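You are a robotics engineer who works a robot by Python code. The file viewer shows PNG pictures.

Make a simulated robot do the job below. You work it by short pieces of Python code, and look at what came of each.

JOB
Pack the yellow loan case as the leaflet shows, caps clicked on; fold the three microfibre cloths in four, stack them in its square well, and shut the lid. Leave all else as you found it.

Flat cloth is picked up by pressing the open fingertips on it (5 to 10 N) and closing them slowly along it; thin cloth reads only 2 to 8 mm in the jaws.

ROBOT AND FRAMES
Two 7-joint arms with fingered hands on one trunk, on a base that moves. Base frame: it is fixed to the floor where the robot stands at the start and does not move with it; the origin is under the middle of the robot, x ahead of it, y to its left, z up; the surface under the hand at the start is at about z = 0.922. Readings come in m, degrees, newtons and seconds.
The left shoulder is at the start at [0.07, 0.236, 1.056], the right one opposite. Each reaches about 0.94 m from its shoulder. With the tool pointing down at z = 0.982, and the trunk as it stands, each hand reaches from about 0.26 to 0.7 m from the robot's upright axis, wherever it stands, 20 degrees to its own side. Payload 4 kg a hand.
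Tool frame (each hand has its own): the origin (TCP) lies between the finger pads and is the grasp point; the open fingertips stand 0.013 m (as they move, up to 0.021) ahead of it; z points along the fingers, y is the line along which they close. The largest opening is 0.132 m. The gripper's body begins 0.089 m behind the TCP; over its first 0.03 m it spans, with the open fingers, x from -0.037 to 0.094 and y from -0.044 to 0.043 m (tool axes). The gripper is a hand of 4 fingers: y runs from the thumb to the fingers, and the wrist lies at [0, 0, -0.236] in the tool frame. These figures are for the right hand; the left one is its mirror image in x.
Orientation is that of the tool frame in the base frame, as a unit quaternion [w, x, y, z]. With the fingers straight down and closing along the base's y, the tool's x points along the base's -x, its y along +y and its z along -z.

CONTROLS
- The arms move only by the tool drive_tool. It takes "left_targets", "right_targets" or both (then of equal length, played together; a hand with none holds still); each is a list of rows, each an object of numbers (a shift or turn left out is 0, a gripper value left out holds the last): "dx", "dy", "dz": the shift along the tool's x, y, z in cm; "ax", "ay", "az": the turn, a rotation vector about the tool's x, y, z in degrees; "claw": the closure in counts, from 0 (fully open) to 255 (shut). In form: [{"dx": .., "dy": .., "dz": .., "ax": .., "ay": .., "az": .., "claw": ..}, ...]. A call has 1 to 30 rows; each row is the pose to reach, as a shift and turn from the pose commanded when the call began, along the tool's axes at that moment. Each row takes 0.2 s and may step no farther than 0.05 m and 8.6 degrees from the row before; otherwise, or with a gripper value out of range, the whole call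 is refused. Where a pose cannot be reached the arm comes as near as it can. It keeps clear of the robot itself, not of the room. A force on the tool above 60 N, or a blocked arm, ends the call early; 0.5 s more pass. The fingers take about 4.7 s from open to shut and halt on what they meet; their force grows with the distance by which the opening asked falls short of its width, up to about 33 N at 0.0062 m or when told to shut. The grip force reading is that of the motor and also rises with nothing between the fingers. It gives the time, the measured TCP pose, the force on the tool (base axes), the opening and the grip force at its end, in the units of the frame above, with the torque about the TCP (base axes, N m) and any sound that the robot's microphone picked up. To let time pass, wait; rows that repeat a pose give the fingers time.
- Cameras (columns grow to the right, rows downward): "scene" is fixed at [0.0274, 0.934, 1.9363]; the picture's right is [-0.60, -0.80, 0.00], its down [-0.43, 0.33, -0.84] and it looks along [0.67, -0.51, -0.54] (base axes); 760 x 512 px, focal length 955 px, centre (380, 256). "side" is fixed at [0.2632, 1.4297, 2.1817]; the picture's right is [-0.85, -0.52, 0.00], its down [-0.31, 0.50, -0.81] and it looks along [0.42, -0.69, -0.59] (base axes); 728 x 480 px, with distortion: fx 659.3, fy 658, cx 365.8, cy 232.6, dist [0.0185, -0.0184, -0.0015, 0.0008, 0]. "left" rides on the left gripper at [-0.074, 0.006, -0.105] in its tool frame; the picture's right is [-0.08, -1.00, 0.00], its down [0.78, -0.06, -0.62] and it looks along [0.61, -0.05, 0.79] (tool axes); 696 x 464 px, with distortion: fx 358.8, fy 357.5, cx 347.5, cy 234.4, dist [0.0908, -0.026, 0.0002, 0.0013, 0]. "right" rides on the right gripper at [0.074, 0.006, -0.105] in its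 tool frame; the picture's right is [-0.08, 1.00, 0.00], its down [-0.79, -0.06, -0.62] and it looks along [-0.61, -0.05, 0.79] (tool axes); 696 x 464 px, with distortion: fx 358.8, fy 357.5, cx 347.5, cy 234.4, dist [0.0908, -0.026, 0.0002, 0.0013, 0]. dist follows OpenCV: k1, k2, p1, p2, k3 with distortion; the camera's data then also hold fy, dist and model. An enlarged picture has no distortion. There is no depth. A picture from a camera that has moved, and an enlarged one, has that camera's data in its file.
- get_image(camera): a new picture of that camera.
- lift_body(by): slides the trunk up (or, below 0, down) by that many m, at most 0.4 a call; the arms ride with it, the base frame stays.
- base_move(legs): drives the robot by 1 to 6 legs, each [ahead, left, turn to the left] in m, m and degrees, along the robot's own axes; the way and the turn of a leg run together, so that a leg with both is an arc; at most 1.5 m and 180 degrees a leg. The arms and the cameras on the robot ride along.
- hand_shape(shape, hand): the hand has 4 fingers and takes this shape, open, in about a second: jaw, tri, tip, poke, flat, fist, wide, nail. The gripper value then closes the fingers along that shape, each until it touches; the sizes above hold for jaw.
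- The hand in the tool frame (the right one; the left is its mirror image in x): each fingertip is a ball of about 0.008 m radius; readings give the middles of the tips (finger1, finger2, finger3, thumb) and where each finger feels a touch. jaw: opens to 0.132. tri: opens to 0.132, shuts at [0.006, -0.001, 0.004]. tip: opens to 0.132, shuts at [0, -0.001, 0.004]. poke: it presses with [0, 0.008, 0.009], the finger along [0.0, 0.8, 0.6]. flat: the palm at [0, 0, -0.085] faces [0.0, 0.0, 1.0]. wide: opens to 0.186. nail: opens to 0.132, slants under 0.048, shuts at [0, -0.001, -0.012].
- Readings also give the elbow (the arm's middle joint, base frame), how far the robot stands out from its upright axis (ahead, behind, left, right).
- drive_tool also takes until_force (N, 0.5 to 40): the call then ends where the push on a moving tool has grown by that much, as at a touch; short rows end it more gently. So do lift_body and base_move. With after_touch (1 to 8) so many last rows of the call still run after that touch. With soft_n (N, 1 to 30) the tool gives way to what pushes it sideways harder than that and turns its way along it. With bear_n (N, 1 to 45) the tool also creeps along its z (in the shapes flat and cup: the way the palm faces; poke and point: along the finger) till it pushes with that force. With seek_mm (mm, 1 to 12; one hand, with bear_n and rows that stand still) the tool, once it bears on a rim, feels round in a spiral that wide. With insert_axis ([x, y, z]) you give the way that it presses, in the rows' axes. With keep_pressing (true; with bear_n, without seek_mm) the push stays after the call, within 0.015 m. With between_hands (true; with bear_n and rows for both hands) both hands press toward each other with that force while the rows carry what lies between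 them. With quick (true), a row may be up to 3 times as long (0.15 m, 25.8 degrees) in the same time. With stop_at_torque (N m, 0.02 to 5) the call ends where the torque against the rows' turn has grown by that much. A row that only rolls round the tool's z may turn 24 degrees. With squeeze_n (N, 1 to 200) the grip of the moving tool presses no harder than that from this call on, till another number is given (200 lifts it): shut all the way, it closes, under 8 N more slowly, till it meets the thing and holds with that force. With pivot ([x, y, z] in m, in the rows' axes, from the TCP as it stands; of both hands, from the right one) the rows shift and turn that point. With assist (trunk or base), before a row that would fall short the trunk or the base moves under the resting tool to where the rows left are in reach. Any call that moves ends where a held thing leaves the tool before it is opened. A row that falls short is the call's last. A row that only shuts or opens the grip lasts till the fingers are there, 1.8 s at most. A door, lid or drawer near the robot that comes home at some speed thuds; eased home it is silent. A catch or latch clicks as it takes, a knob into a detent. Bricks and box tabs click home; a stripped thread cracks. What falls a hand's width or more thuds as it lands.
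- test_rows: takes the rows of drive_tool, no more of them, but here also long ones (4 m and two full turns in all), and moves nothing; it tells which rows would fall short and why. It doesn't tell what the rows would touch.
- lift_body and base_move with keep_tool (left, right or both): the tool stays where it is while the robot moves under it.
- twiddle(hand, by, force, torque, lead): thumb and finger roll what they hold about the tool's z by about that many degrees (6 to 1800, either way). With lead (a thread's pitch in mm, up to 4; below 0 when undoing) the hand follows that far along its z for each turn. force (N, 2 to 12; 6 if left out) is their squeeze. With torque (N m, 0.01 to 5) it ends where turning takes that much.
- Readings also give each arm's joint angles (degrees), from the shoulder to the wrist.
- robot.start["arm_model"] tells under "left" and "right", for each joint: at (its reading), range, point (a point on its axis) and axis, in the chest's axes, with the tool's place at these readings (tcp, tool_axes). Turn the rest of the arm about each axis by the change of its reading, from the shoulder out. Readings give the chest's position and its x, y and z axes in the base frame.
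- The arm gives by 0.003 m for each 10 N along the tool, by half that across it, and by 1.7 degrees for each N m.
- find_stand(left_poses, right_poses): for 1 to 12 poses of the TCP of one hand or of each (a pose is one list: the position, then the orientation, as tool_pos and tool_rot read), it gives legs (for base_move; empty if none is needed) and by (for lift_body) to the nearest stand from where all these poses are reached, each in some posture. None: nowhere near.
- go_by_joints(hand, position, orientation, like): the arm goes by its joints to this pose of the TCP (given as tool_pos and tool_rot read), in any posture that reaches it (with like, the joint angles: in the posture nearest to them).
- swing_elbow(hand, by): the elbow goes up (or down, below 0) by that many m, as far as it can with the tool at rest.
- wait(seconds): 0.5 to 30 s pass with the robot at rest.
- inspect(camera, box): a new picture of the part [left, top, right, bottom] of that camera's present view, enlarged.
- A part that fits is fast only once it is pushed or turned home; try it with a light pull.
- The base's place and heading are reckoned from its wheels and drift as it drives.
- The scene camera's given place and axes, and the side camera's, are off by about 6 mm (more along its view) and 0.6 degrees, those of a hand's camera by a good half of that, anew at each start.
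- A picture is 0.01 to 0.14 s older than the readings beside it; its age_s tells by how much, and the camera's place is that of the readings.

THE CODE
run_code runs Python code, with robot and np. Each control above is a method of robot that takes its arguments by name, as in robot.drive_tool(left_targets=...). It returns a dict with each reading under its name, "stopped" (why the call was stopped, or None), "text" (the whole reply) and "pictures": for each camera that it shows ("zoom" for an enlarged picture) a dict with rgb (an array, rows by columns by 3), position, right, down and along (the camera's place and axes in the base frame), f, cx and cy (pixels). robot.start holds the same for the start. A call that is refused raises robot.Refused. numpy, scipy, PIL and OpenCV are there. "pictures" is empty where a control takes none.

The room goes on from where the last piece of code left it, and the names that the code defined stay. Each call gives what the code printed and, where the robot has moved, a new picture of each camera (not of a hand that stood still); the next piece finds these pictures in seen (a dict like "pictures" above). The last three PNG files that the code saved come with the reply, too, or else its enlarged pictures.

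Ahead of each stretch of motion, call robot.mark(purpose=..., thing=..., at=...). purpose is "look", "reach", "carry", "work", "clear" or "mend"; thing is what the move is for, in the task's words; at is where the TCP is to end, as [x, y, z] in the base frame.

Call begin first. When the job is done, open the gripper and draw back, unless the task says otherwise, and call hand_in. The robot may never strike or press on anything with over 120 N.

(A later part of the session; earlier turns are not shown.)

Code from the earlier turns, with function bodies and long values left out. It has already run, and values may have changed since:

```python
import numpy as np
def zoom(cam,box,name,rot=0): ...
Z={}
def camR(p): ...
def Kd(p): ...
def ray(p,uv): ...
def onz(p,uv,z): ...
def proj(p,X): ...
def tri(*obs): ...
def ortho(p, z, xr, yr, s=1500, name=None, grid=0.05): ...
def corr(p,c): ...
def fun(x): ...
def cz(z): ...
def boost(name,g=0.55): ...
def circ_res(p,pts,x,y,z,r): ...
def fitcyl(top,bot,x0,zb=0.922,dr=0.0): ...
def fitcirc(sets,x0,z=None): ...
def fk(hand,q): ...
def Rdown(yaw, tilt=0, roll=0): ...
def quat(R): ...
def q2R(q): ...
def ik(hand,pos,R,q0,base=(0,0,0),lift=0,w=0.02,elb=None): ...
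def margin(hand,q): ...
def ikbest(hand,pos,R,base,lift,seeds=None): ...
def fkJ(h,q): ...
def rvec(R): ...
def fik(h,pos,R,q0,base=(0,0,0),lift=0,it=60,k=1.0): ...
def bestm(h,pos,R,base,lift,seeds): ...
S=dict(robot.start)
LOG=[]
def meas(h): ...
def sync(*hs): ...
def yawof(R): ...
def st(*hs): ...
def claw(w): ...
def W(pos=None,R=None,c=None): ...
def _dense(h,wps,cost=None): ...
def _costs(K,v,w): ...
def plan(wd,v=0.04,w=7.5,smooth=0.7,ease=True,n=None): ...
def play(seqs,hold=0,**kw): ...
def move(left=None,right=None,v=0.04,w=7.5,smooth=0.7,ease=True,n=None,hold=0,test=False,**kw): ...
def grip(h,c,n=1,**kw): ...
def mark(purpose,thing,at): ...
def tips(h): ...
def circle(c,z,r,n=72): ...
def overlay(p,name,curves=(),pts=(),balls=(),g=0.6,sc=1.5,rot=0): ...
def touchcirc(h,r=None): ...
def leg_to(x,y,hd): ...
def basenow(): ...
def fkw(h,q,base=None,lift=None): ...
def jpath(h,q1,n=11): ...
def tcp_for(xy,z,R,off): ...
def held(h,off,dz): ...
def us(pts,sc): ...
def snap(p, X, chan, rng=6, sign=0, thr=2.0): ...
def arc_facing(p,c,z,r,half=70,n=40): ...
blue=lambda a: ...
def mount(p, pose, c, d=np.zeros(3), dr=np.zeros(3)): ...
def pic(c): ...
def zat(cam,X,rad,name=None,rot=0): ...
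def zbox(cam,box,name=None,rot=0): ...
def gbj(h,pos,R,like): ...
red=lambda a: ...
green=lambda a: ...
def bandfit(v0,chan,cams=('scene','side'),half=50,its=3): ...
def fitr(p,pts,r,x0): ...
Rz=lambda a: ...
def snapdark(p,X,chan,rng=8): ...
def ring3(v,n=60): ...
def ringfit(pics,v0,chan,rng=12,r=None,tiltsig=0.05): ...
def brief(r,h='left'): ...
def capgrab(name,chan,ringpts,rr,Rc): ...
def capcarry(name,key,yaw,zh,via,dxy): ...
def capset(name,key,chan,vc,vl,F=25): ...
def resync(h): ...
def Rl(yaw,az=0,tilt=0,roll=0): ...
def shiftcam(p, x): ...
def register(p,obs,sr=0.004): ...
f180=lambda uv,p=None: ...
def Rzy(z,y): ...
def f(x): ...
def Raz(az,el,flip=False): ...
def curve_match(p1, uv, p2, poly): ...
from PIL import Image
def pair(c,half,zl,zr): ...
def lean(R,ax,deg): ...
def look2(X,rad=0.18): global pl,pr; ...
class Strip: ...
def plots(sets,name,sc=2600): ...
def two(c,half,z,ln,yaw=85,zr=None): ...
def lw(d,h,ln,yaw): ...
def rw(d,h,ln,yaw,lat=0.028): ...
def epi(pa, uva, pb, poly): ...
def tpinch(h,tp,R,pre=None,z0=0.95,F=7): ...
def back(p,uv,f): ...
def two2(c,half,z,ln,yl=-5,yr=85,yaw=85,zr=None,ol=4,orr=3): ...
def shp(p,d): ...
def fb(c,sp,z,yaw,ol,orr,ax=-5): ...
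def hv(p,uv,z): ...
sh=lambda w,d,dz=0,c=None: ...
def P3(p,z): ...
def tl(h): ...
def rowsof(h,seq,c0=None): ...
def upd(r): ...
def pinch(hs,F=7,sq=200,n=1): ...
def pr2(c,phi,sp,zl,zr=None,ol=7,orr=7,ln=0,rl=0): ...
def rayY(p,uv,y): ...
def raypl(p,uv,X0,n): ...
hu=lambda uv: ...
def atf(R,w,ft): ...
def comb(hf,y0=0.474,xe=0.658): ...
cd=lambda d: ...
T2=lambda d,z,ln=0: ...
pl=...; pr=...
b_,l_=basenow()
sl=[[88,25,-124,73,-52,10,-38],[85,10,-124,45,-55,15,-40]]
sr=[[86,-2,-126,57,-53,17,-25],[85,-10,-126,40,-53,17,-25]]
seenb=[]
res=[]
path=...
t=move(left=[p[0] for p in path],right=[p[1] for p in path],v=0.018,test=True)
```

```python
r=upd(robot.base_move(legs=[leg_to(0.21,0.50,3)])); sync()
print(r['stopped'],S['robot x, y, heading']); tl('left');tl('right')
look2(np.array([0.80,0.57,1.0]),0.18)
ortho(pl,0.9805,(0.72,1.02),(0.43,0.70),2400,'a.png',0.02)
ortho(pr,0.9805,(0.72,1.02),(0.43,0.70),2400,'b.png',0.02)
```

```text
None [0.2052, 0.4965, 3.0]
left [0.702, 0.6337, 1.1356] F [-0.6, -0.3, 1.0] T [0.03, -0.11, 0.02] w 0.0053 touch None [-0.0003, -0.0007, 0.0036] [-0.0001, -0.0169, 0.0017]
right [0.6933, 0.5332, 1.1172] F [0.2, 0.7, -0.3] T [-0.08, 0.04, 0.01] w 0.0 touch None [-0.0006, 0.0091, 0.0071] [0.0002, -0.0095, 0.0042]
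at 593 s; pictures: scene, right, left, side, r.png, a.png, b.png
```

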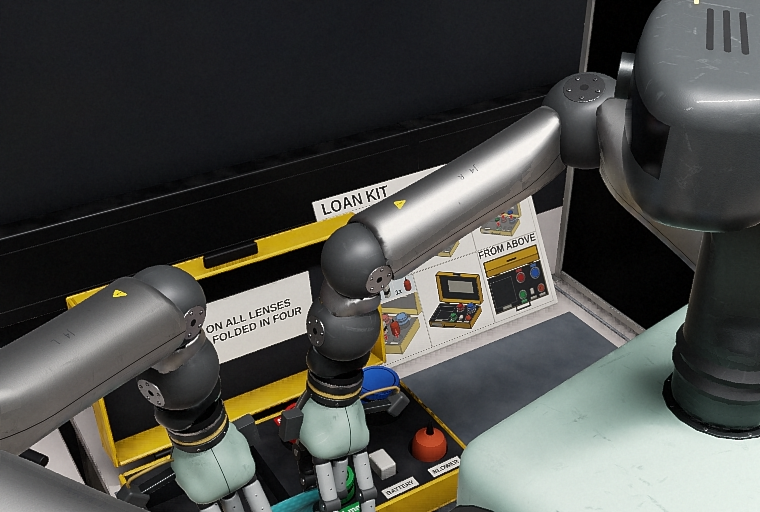

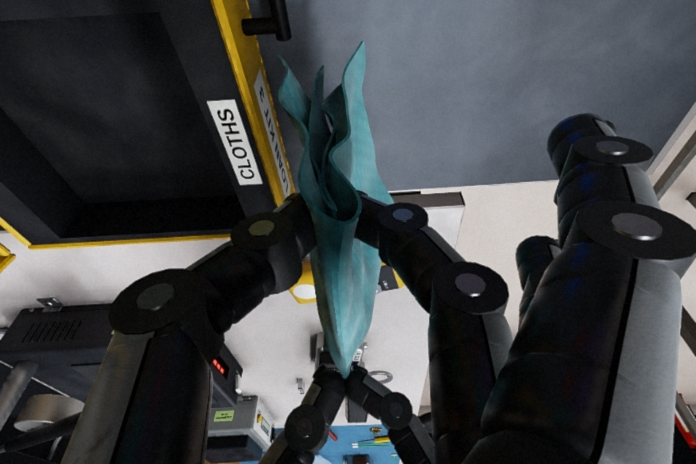

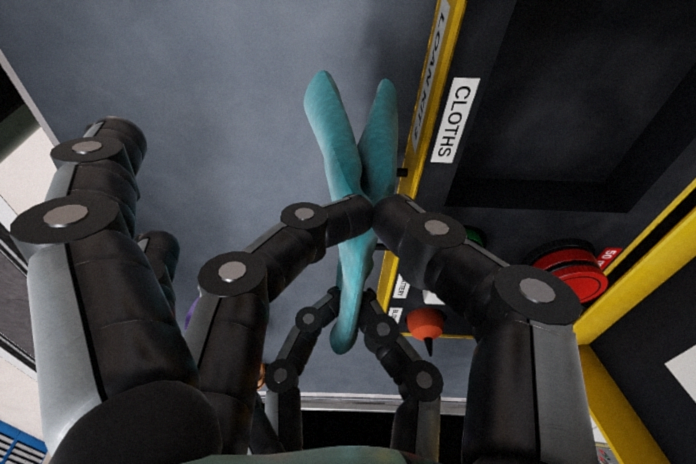

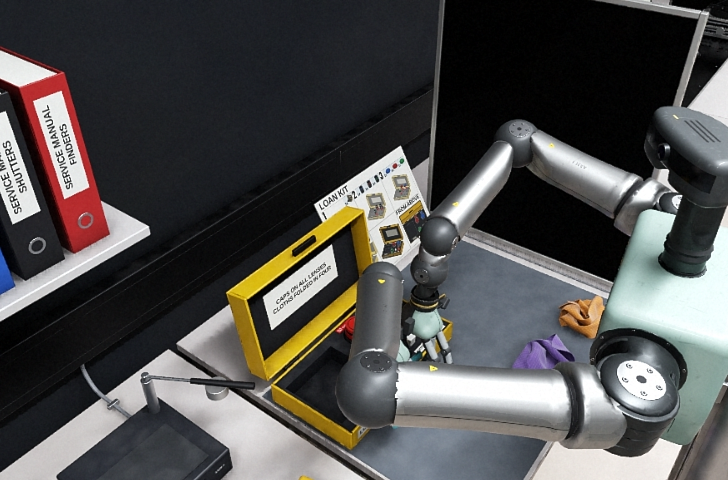

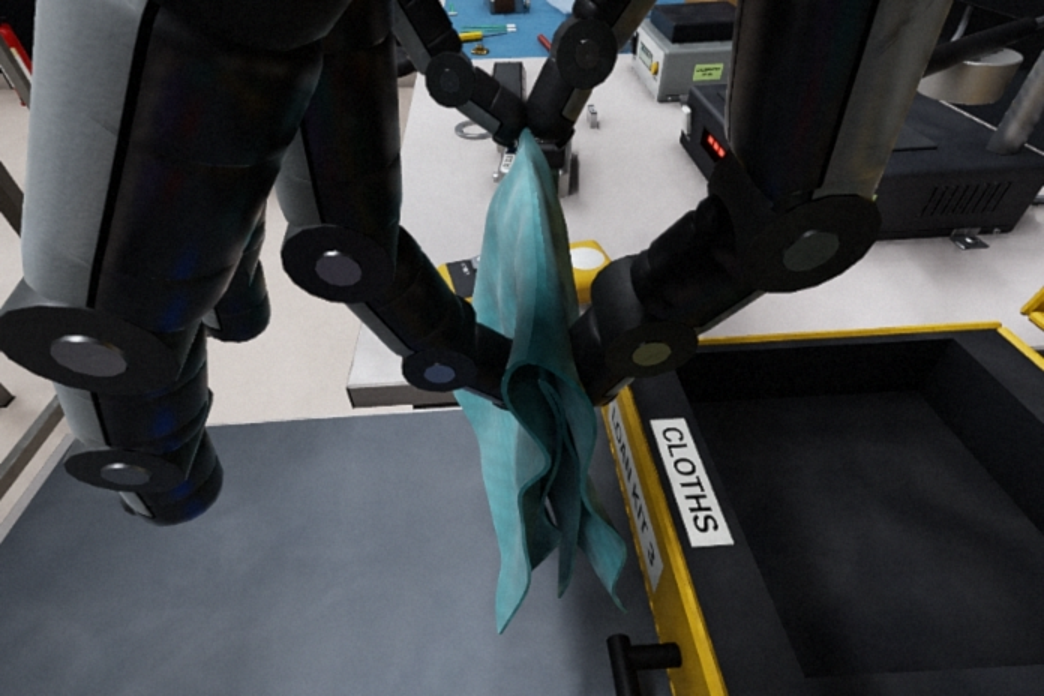

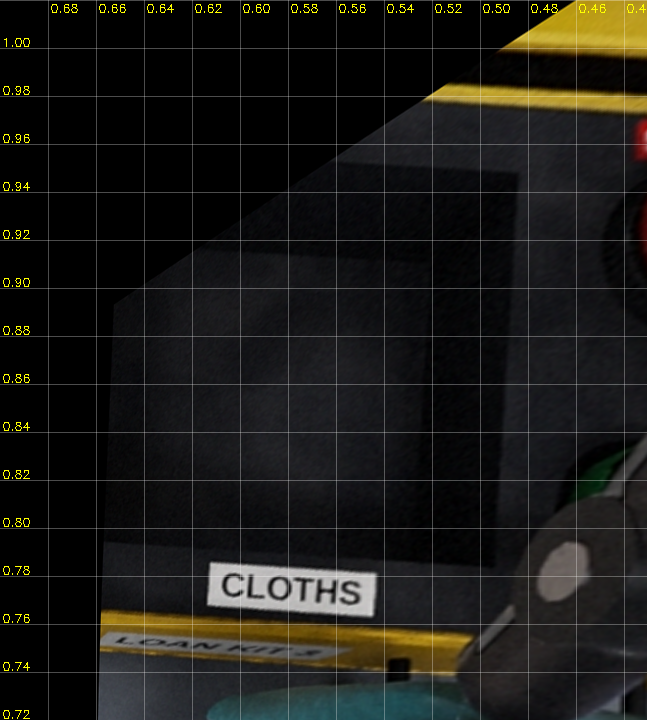

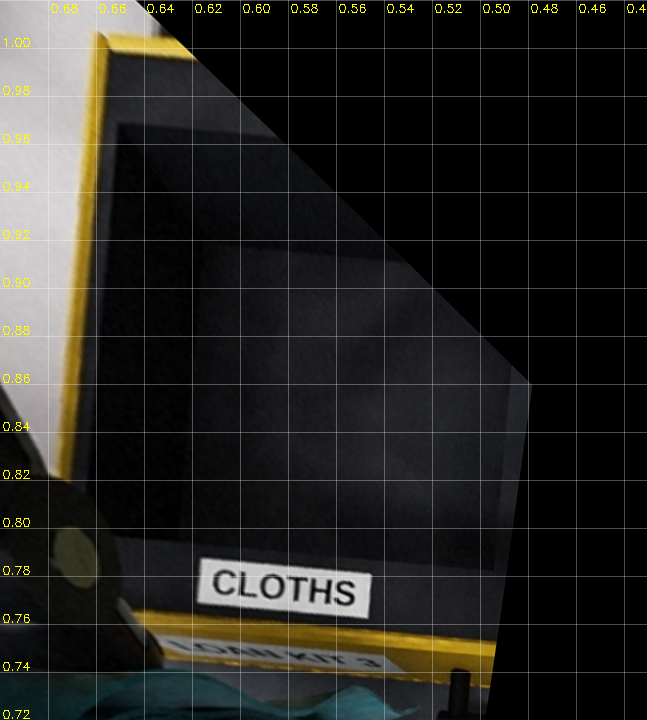

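```python
zs=zat('side',np.array([0.96,0.78,1.10]),0.08,'a.png')
zc=zbox('scene',[0,410,105,480],'b.png')
def wp(x,zl,zr,ln,yc=0.579,sp=0.100,ol=5,orr=12,toe=5,dxl=-0.009,x0=0.874,ax=-4.5):
    f=np.array([np.cos(np.radians(ax)),np.sin(np.radians(ax)),0]); g=np.array([-f[1],f[0],0]); c=np.array([x0,yc,0])+f*(x-x0)
    return (W(c+g*sp/2+f*dxl+[0,0,zl],lean(Rl(90+ax+toe,ax-90,ol),g,ln)),W(c-g*sp/2+[0,0,zr],lean(Rl(90+ax-toe,ax+90,orr),g,ln)))
path=[wp(0.712,1.092,1.078,2,toe=2),wp(0.765,1.075,1.062,2),wp(0.83,1.04,1.03,1),wp(0.875,1.02,1.012,-3),wp(0.917,0.994,0.986,-7)]
t=move(left=[p[0] for p in path],right=[p[1] for p in path],v=0.014,test=True)
for w,sg in zip(path[-1],(-1,1)):
    print(w[0],'cam',w[0]+w[1]@np.array([sg*0.074,0.006,-0.105]),'outer',w[0]+w[1]@np.array([sg*0.094,0.006,-0.11]))
```

```text
21 rows: every row is in reach
left fingertips at the last pose, as now bent (base frame): [[0.834, 0.648, 0.982], [0.912, 0.626, 0.995], [0.835, 0.602, 0.987], [0.928, 0.626, 0.998]]
right fingertips at the last pose, as now bent (base frame): [[0.833, 0.517, 0.972], [0.904, 0.529, 0.981], [0.839, 0.562, 0.982], [0.921, 0.525, 0.986]]
[0.912 0.626 0.994] cam [0.894 0.71  1.09 ] outer [0.894 0.73  1.093]
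[0.913 0.526 0.986] cam [0.883 0.434 1.071] outer [0.879 0.414 1.072]
at 593 s; pictures: scene, side, a.png, b.png
```

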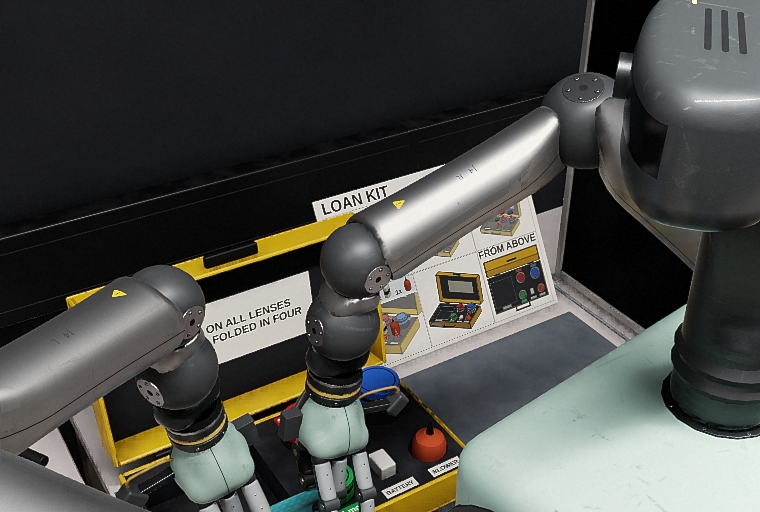

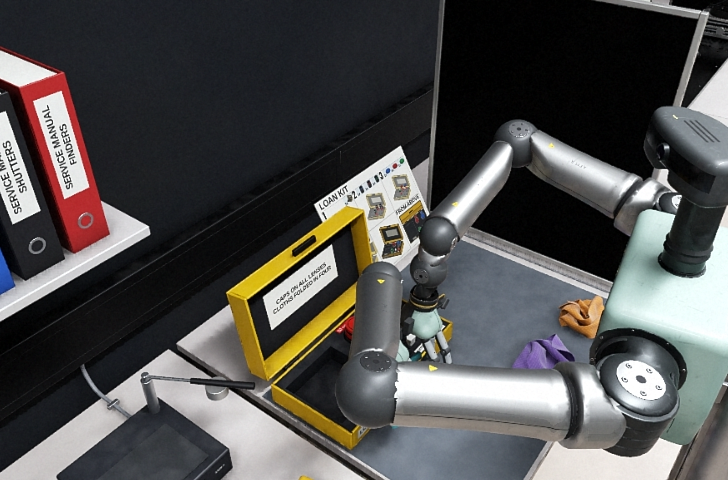

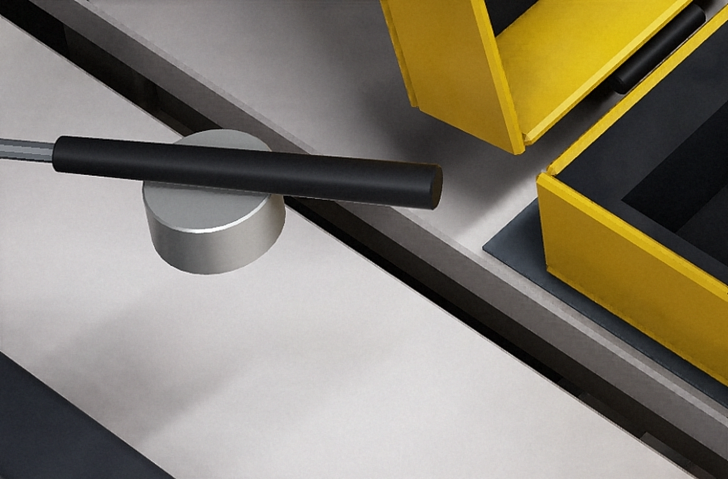

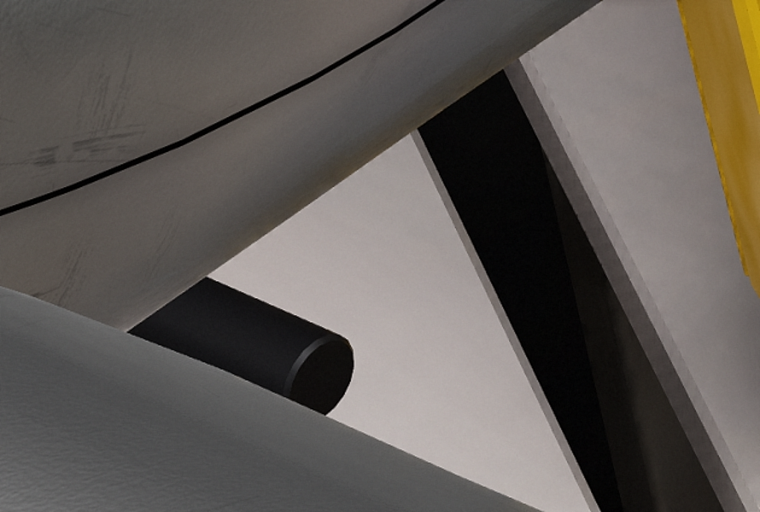

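```python
tipL=tri((zs,(436,187)),(zc,(322,378))); print(tipL)
w=path[-1][0]; camo=w[0]+w[1]@np.array([-0.094,0.006,-0.11])-[0,0.01,0]
print(np.linalg.norm(camo-tipL[0]))
if np.linalg.norm(camo-tipL[0])>0.05:
    mark('carry','teal microfibre cloth',path[-1][1][0])
    r=move(left=[p[0] for p in path],right=[p[1] for p in path],v=0.014)
    tl('left');tl('right')
    look2(np.array([0.874,0.563,0.97]),0.14)
```

```text
(array([0.954, 0.749, 1.1  ]), array([0., 0.]))
0.06686085827278132
left [0.9112, 0.6263, 0.9973] F [0.1, -0.2, 0.8] T [0.02, 0.04, -0.01] w 0.0054 touch None [-0.0003, -0.0007, 0.0036] [-0.0001, -0.0169, 0.0017]
right [0.912, 0.5261, 0.989] F [-0.1, 0.7, -0.4] T [-0.09, 0.01, -0.01] w 0.0 touch None [-0.0006, 0.0091, 0.0071] [0.0002, -0.0095, 0.0042]
at 599 s; pictures: scene, right, left, side, s2.png, l.png, r.png
```

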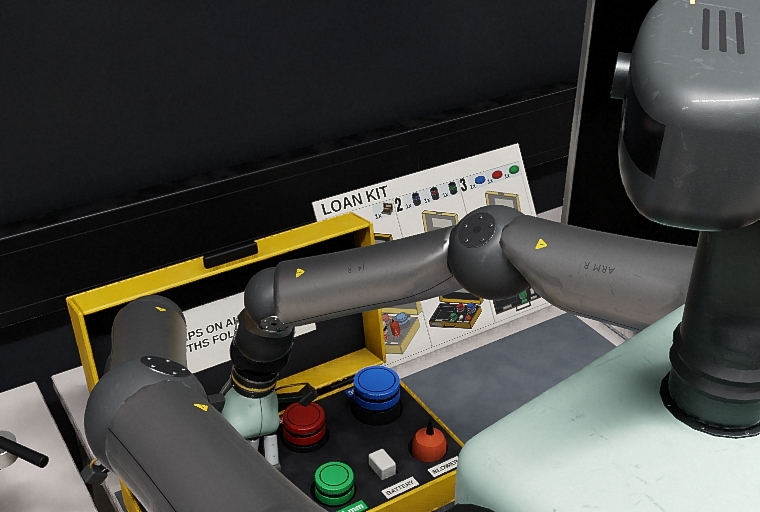

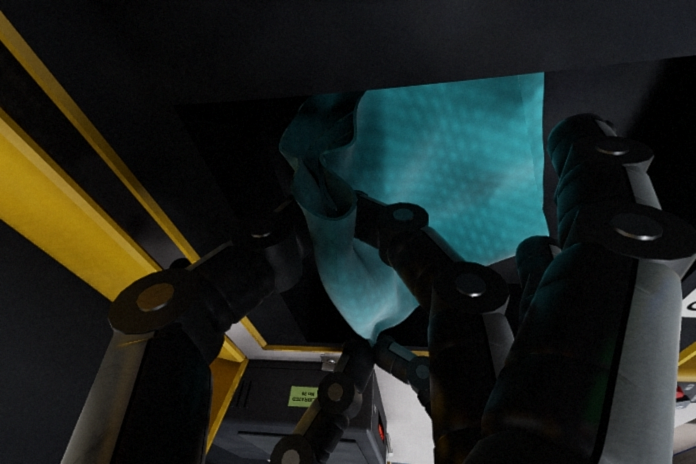

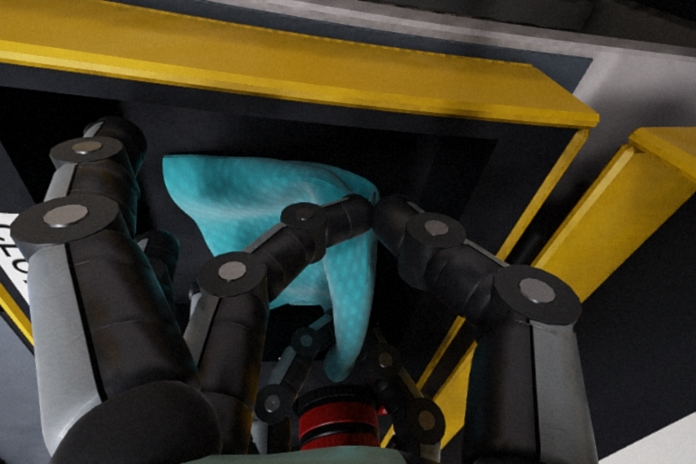

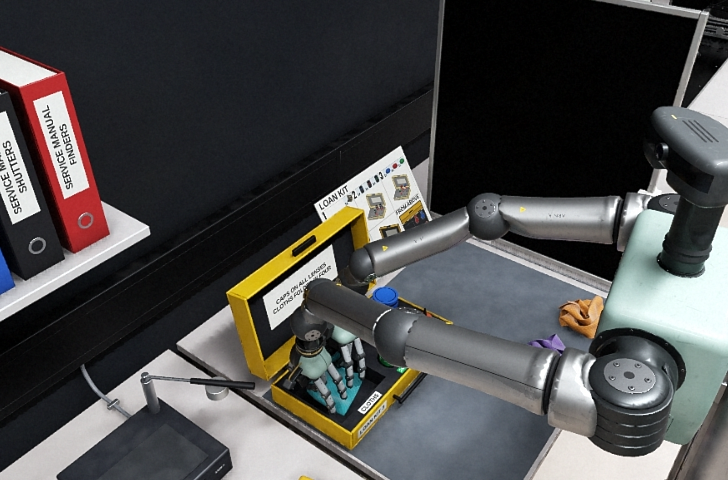

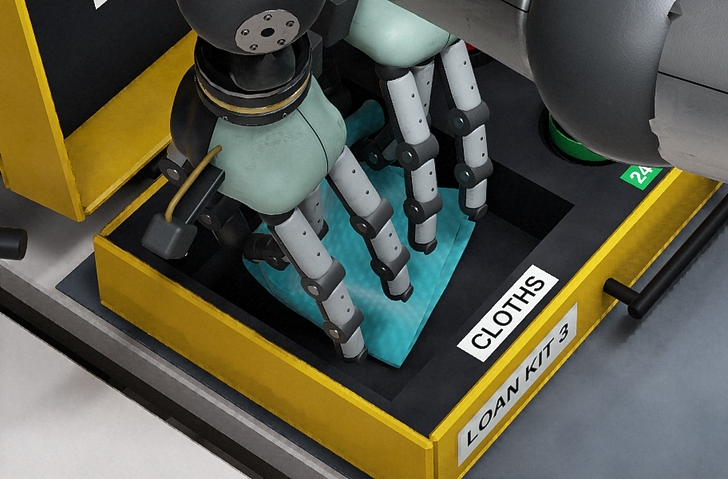

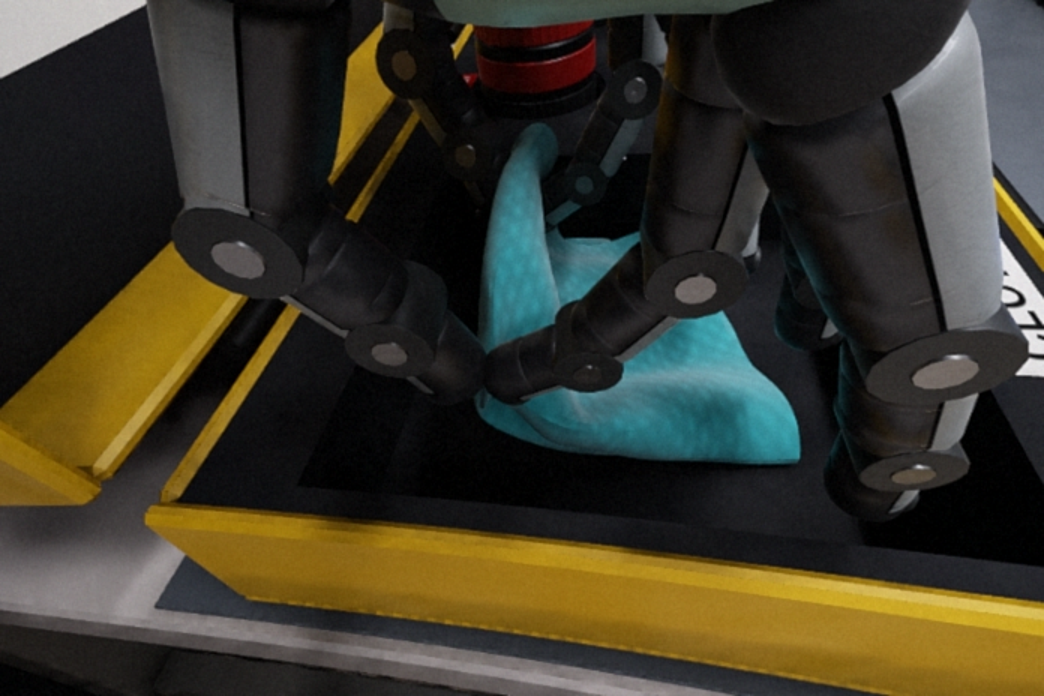

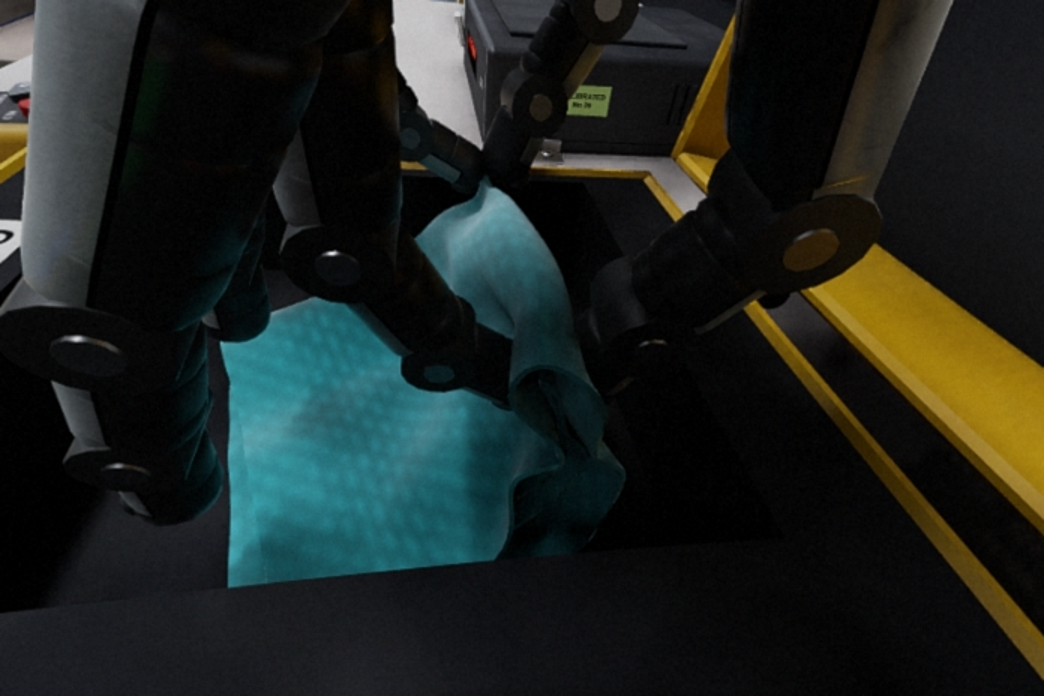

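```python
print(tri((Z['s2'],(402,367)),(pl,hu((799,461)))))
for zz in (0.935,0.945):
    print(zz,onz(Z['s2'],(402,367),zz),onz(Z['s2'],(477,222),zz),onz(Z['s2'],(440,292),zz), 'R',onz(pr,hu((228,585)),zz),onz(pr,hu((222,342)),zz))
print(onz(pr,hu((780,538)),0.9805),onz(pl,hu((300,485)),0.9805))
```

```text
(array([0.825, 0.605, 0.928]), array([0.005, 0.005]))
0.935 [0.823 0.604 0.935] [0.842 0.493 0.935] [0.833 0.548 0.935] R [0.837 0.514 0.935] [0.82  0.61  0.935]
0.945 [0.818 0.611 0.945] [0.837 0.5   0.945] [0.828 0.555 0.945] R [0.84  0.508 0.945] [0.824 0.597 0.945]
[0.948 0.478 0.981] [0.964 0.652 0.981]
at 599 s; pictures: none, as the robot has not moved
```

```python
a,b=wp(0.917,0.984,0.980,-5,yc=0.583)
a=W(a[0]+[0.008,0,0],a[1])
r=move(left=[a],right=[b],v=0.008)
mark('clear','teal microfibre cloth',[0.87,0.53,1.09])
r=move(left=[W(a[0],a[1],claw(0.024))],right=[W(b[0],b[1],claw(0.026))],n=1)
u=wp(0.922,1.03,1.026,-6,yc=0.583); v2=wp(0.885,1.085,1.085,-4,yc=0.58,sp=0.11)
r=move(left=[u[0],v2[0]],right=[u[1],v2[1]],v=0.016)
tl('left');tl('right')
look2(np.array([0.874,0.563,0.96]),0.12)
```

```text
left [0.879, 0.6346, 1.0882] F [0.1, 0.1, 1.2] T [-0.01, 0.02, -0.01] w 0.0251 touch None [-0.0002, 0.0197, 0.0053] [0.0007, -0.0214, 0.0024]
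right [0.8793, 0.524, 1.0876] F [-0.1, 0.4, -0.2] T [-0.06, 0.0, 0.02] w 0.0274 touch None [0.0001, 0.022, 0.0052] [-0.0005, -0.0227, 0.0036]
at 605 s; pictures: scene, right, left, side, s2.png, l.png, r.png
```

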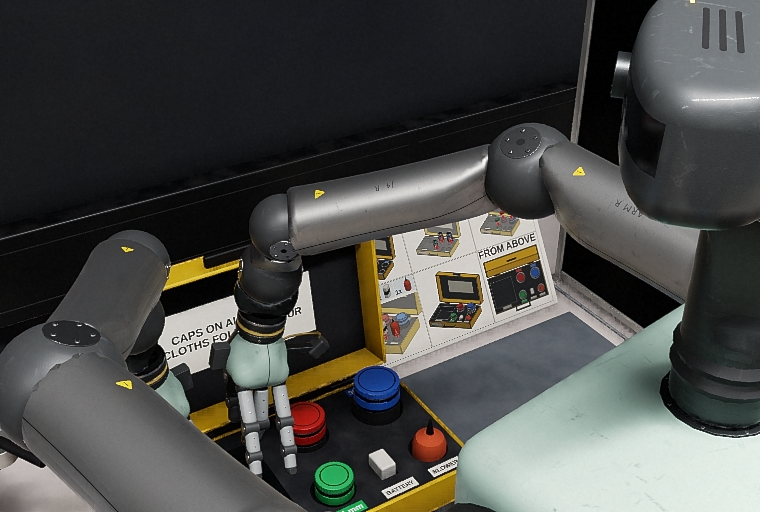

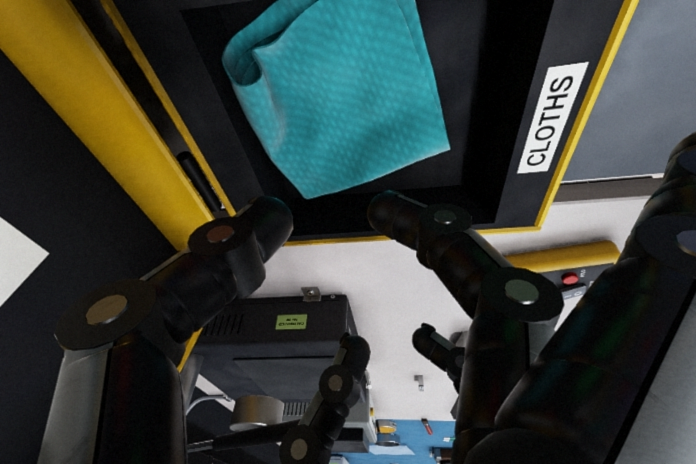

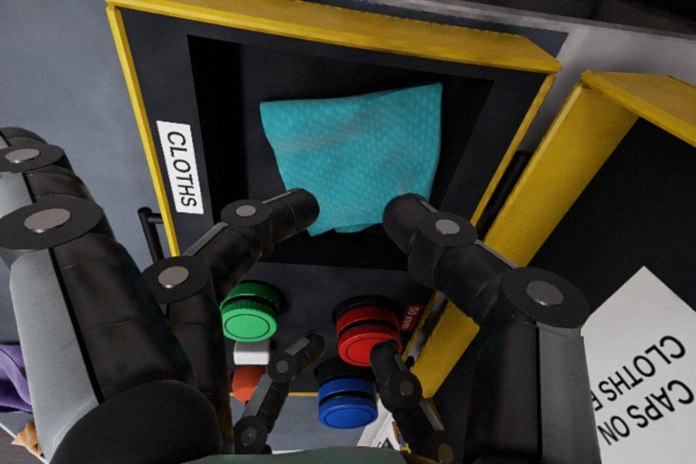

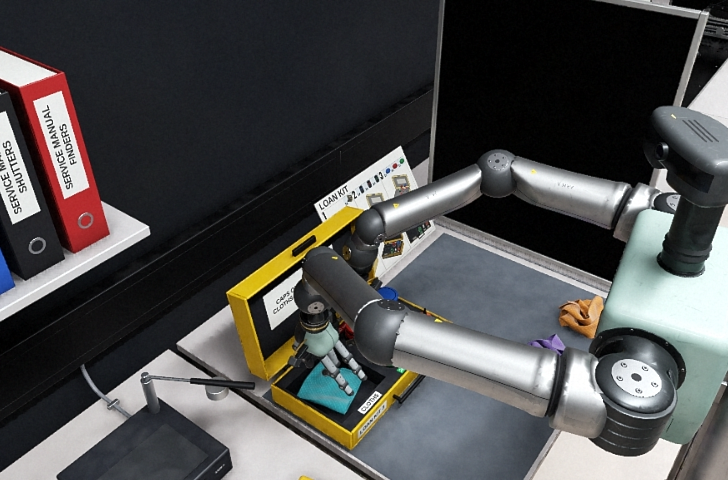

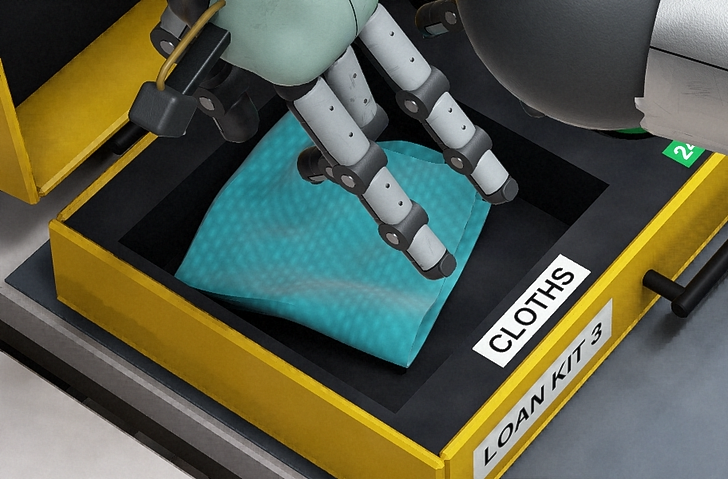

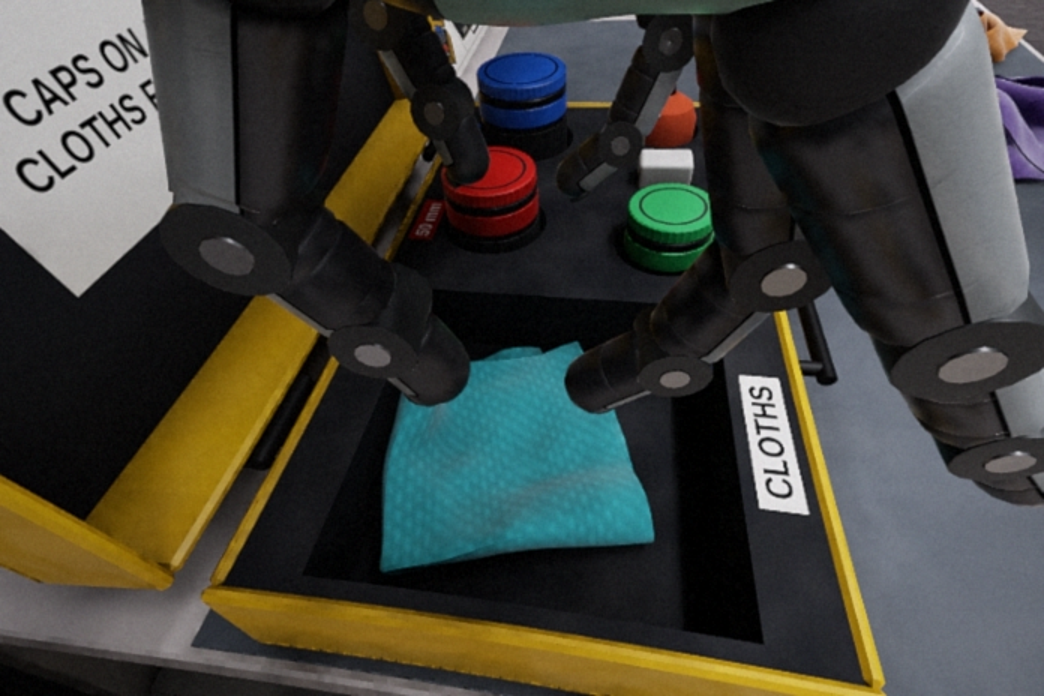

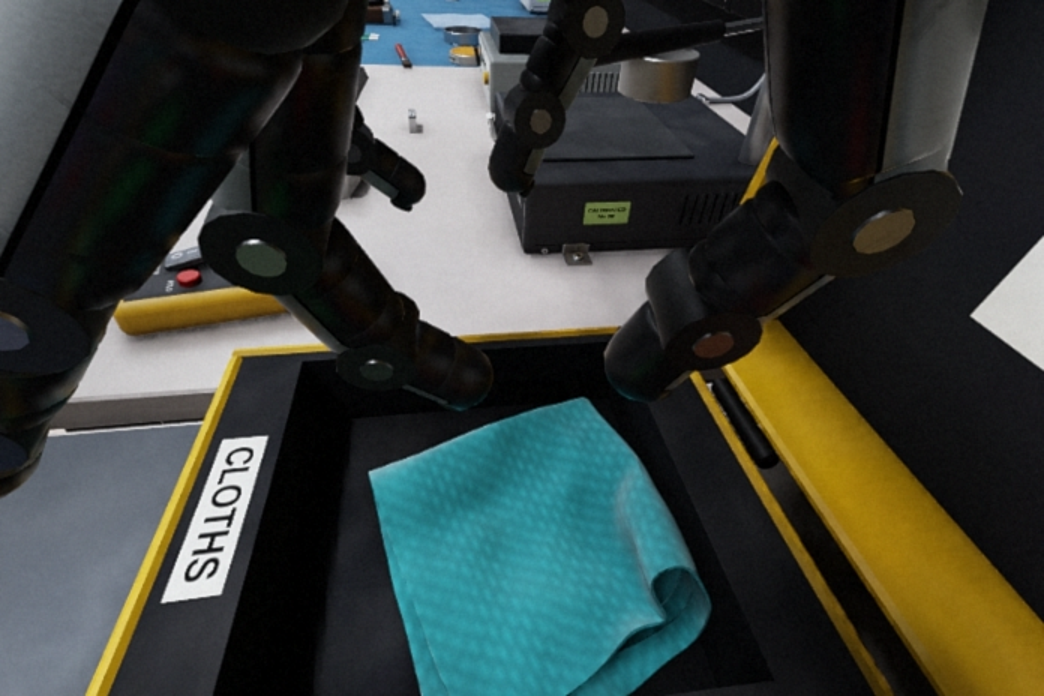

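```python
Z['a']=zbox('right',[190,0,370,120],'a.png',180)
ortho(pl,0.94,(0.77,0.99),(0.46,0.68),3000,'b.png',0.02)
print(tri((pl,hu((383,571))),(pr,hu((583,398)))), tri((pl,hu((653,541))),(pr,hu((369,472)))))
print(tri((pl,hu((763,641))),(pr,hu((302,360)))))
```

```text
(array([0.944, 0.637, 0.951]), array([0.001, 0.001])) (array([0.825, 0.614, 0.945]), array([0.003, 0.003]))
(array([0.799, 0.661, 0.983]), array([0.003, 0.003]))
at 605 s; pictures: a.png, b.png
```

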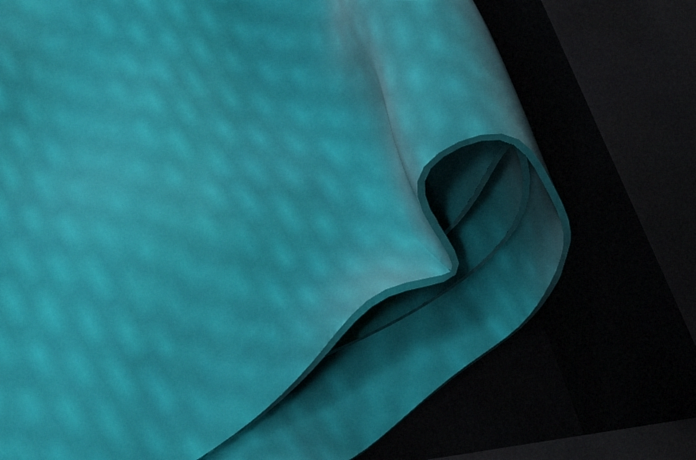

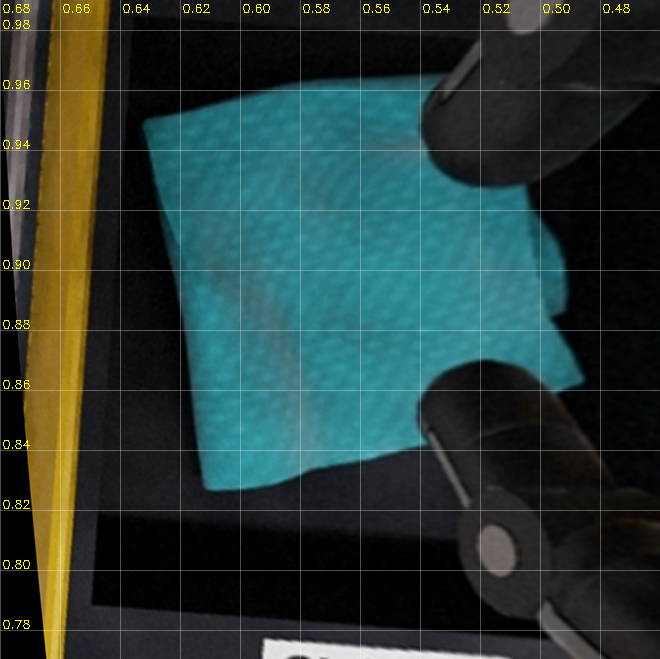

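```python
print(tl('left')); print(tl('right'))
```

```text
left [0.879, 0.6346, 1.0882] F [0.1, 0.1, 1.2] T [-0.01, 0.02, -0.01] w 0.0251 touch None [-0.0002, 0.0197, 0.0053] [0.0007, -0.0214, 0.0024]
None
right [0.8793, 0.524, 1.0876] F [-0.1, 0.4, -0.2] T [-0.06, 0.0, 0.02] w 0.0274 touch None [0.0001, 0.022, 0.0052] [-0.0005, -0.0227, 0.0036]
None
at 605 s; pictures: none, as the robot has not moved
```

```python
ps=pic('scene');pd=pic('side')
Image.fromarray(ps['rgb']).save('a.png');Image.fromarray(pd['rgb']).save('b.png')
z=zat('side',[0.48,0.19,0.93],0.12,'c.png')
```

```text
at 605 s; pictures: a.png, b.png, c.png
```

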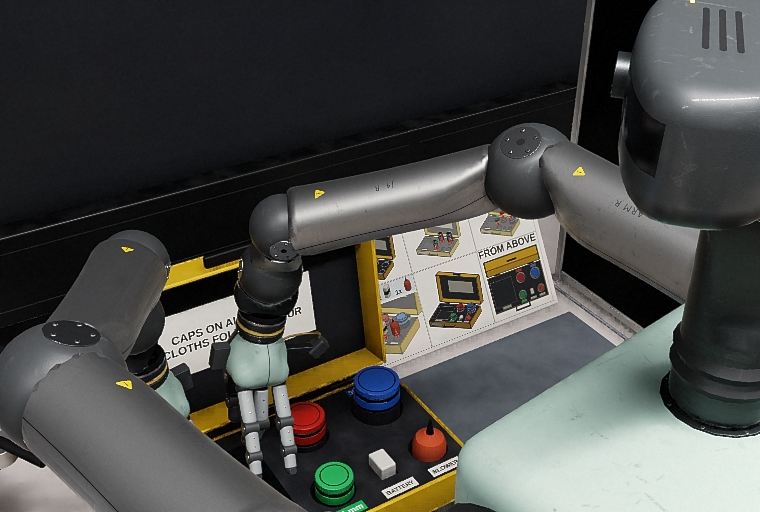

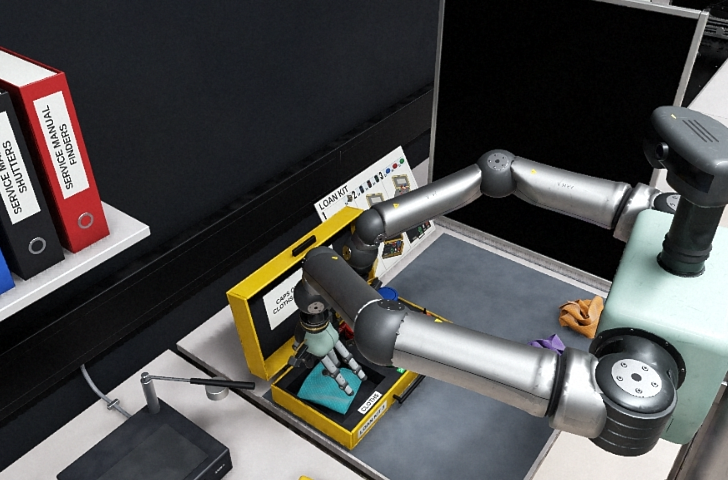

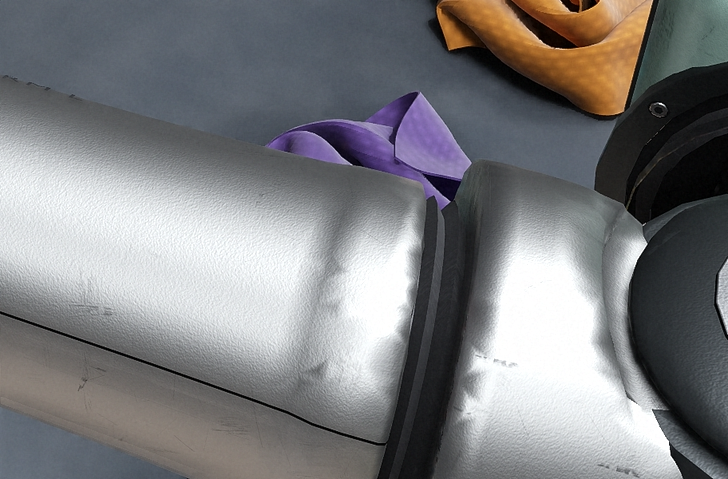

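```python
look2([0.88,0.57,0.96],0.13)
print(S['left_joints'] if 'left_joints' in S else [k for k in S])
```

```text
['stopped', 'text', 'clock', 'left_tool_pos', 'left_tool_rot', 'left_wrist_force', 'left_ft_torque', 'left_width', 'left_gripper_force', 'left_shape', 'left_fingertips', 'left_joint angles', 'left_elbow', 'right_tool_pos', 'right_tool_rot', 'right_wrist_force', 'right_ft_torque', 'right_width', 'right_gripper_force', 'right_shape', 'right_fingertips', 'right_joint angles', 'right_elbow', 'trunk travel left (down, up)', 'robot x, y, heading', 'stands out', 'chest position', 'chest axes', 'pictures', 'arm_model', "left joints allow a turn about the tool's z of", 'left_mean force', 'right_mean force', 'left hand out of reach, approached as far as the arm can', 'stopped in row 7 (left hand)', 'stopped in row 6 (left hand)', 'stopped in row 5 (left hand)', 'heard', 'stopped in row 4 (left hand)', 'stopped in row 10 (left hand)', 'stopped in row 8 (left hand)', 'stopped in row 1 (left hand)', 'stopped in row 2 (left hand)', "right joints allow a turn about the tool's z of", 'stopped in row 5 (right hand)', 'stopped in row 4 (right hand)']
at 605 s; pictures: s2.png, l.png, r.png
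```

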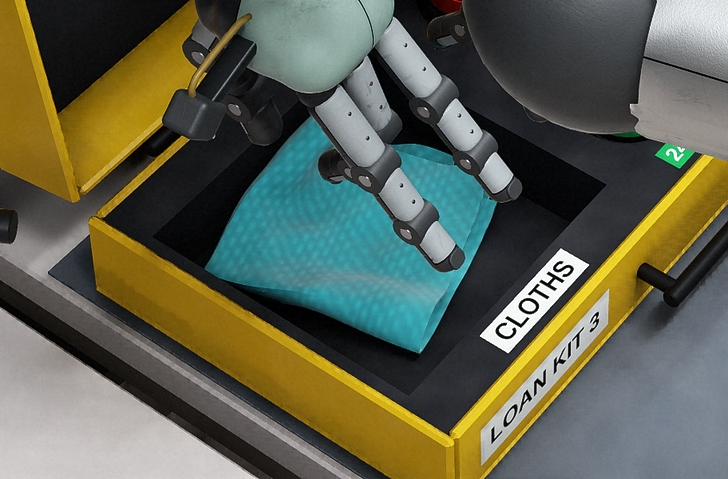

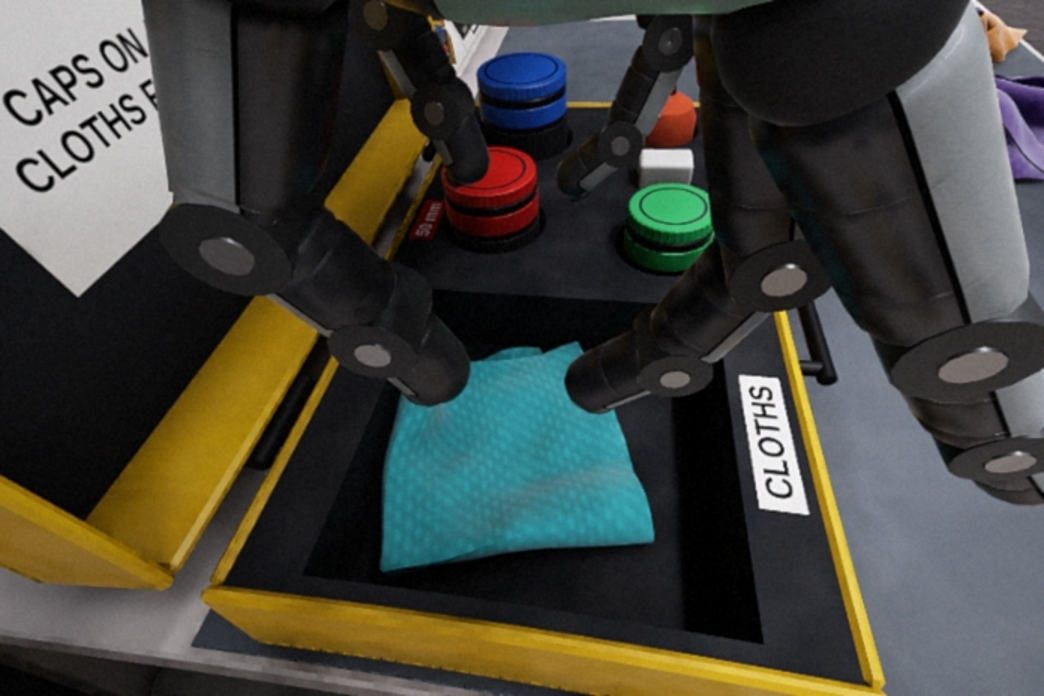

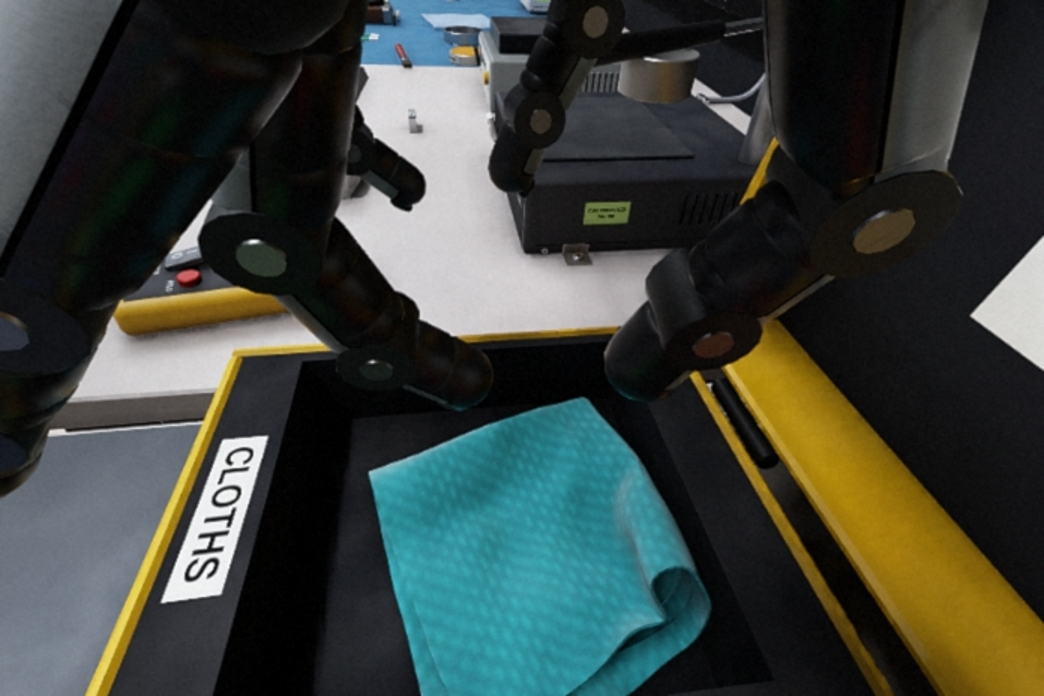

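```python
zl_=zbox('left',[270,170,420,270],'a.png',180)
zr_=zbox('right',[190,0,460,180],'b.png',180)
zs_=zat('side',[0.89,0.52,0.95],0.06,'c.png')
print(S['right_fingertips'],S['left_fingertips'])
print(meas('right')[1].round(2),meas('left')[1].round(2))
```

```text
[[0.0233, 0.1019, -0.0121], [0.0001, 0.022, 0.0052], [-0.0227, 0.1015, -0.0125], [-0.0005, -0.0227, 0.0036]] [[-0.023, 0.0991, -0.0094], [-0.0002, 0.0197, 0.0053], [0.0228, 0.1021, -0.0126], [0.0007, -0.0214, 0.0024]]
[[-0.15 -0.99  0.08]
 [-0.97  0.16  0.2 ]
 [-0.22 -0.05 -0.98]] [[ 0.   -1.    0.07]
 [-1.   -0.01 -0.1 ]
 [ 0.1  -0.06 -0.99]]
at 605 s; pictures: a.png, b.png, c.png
```

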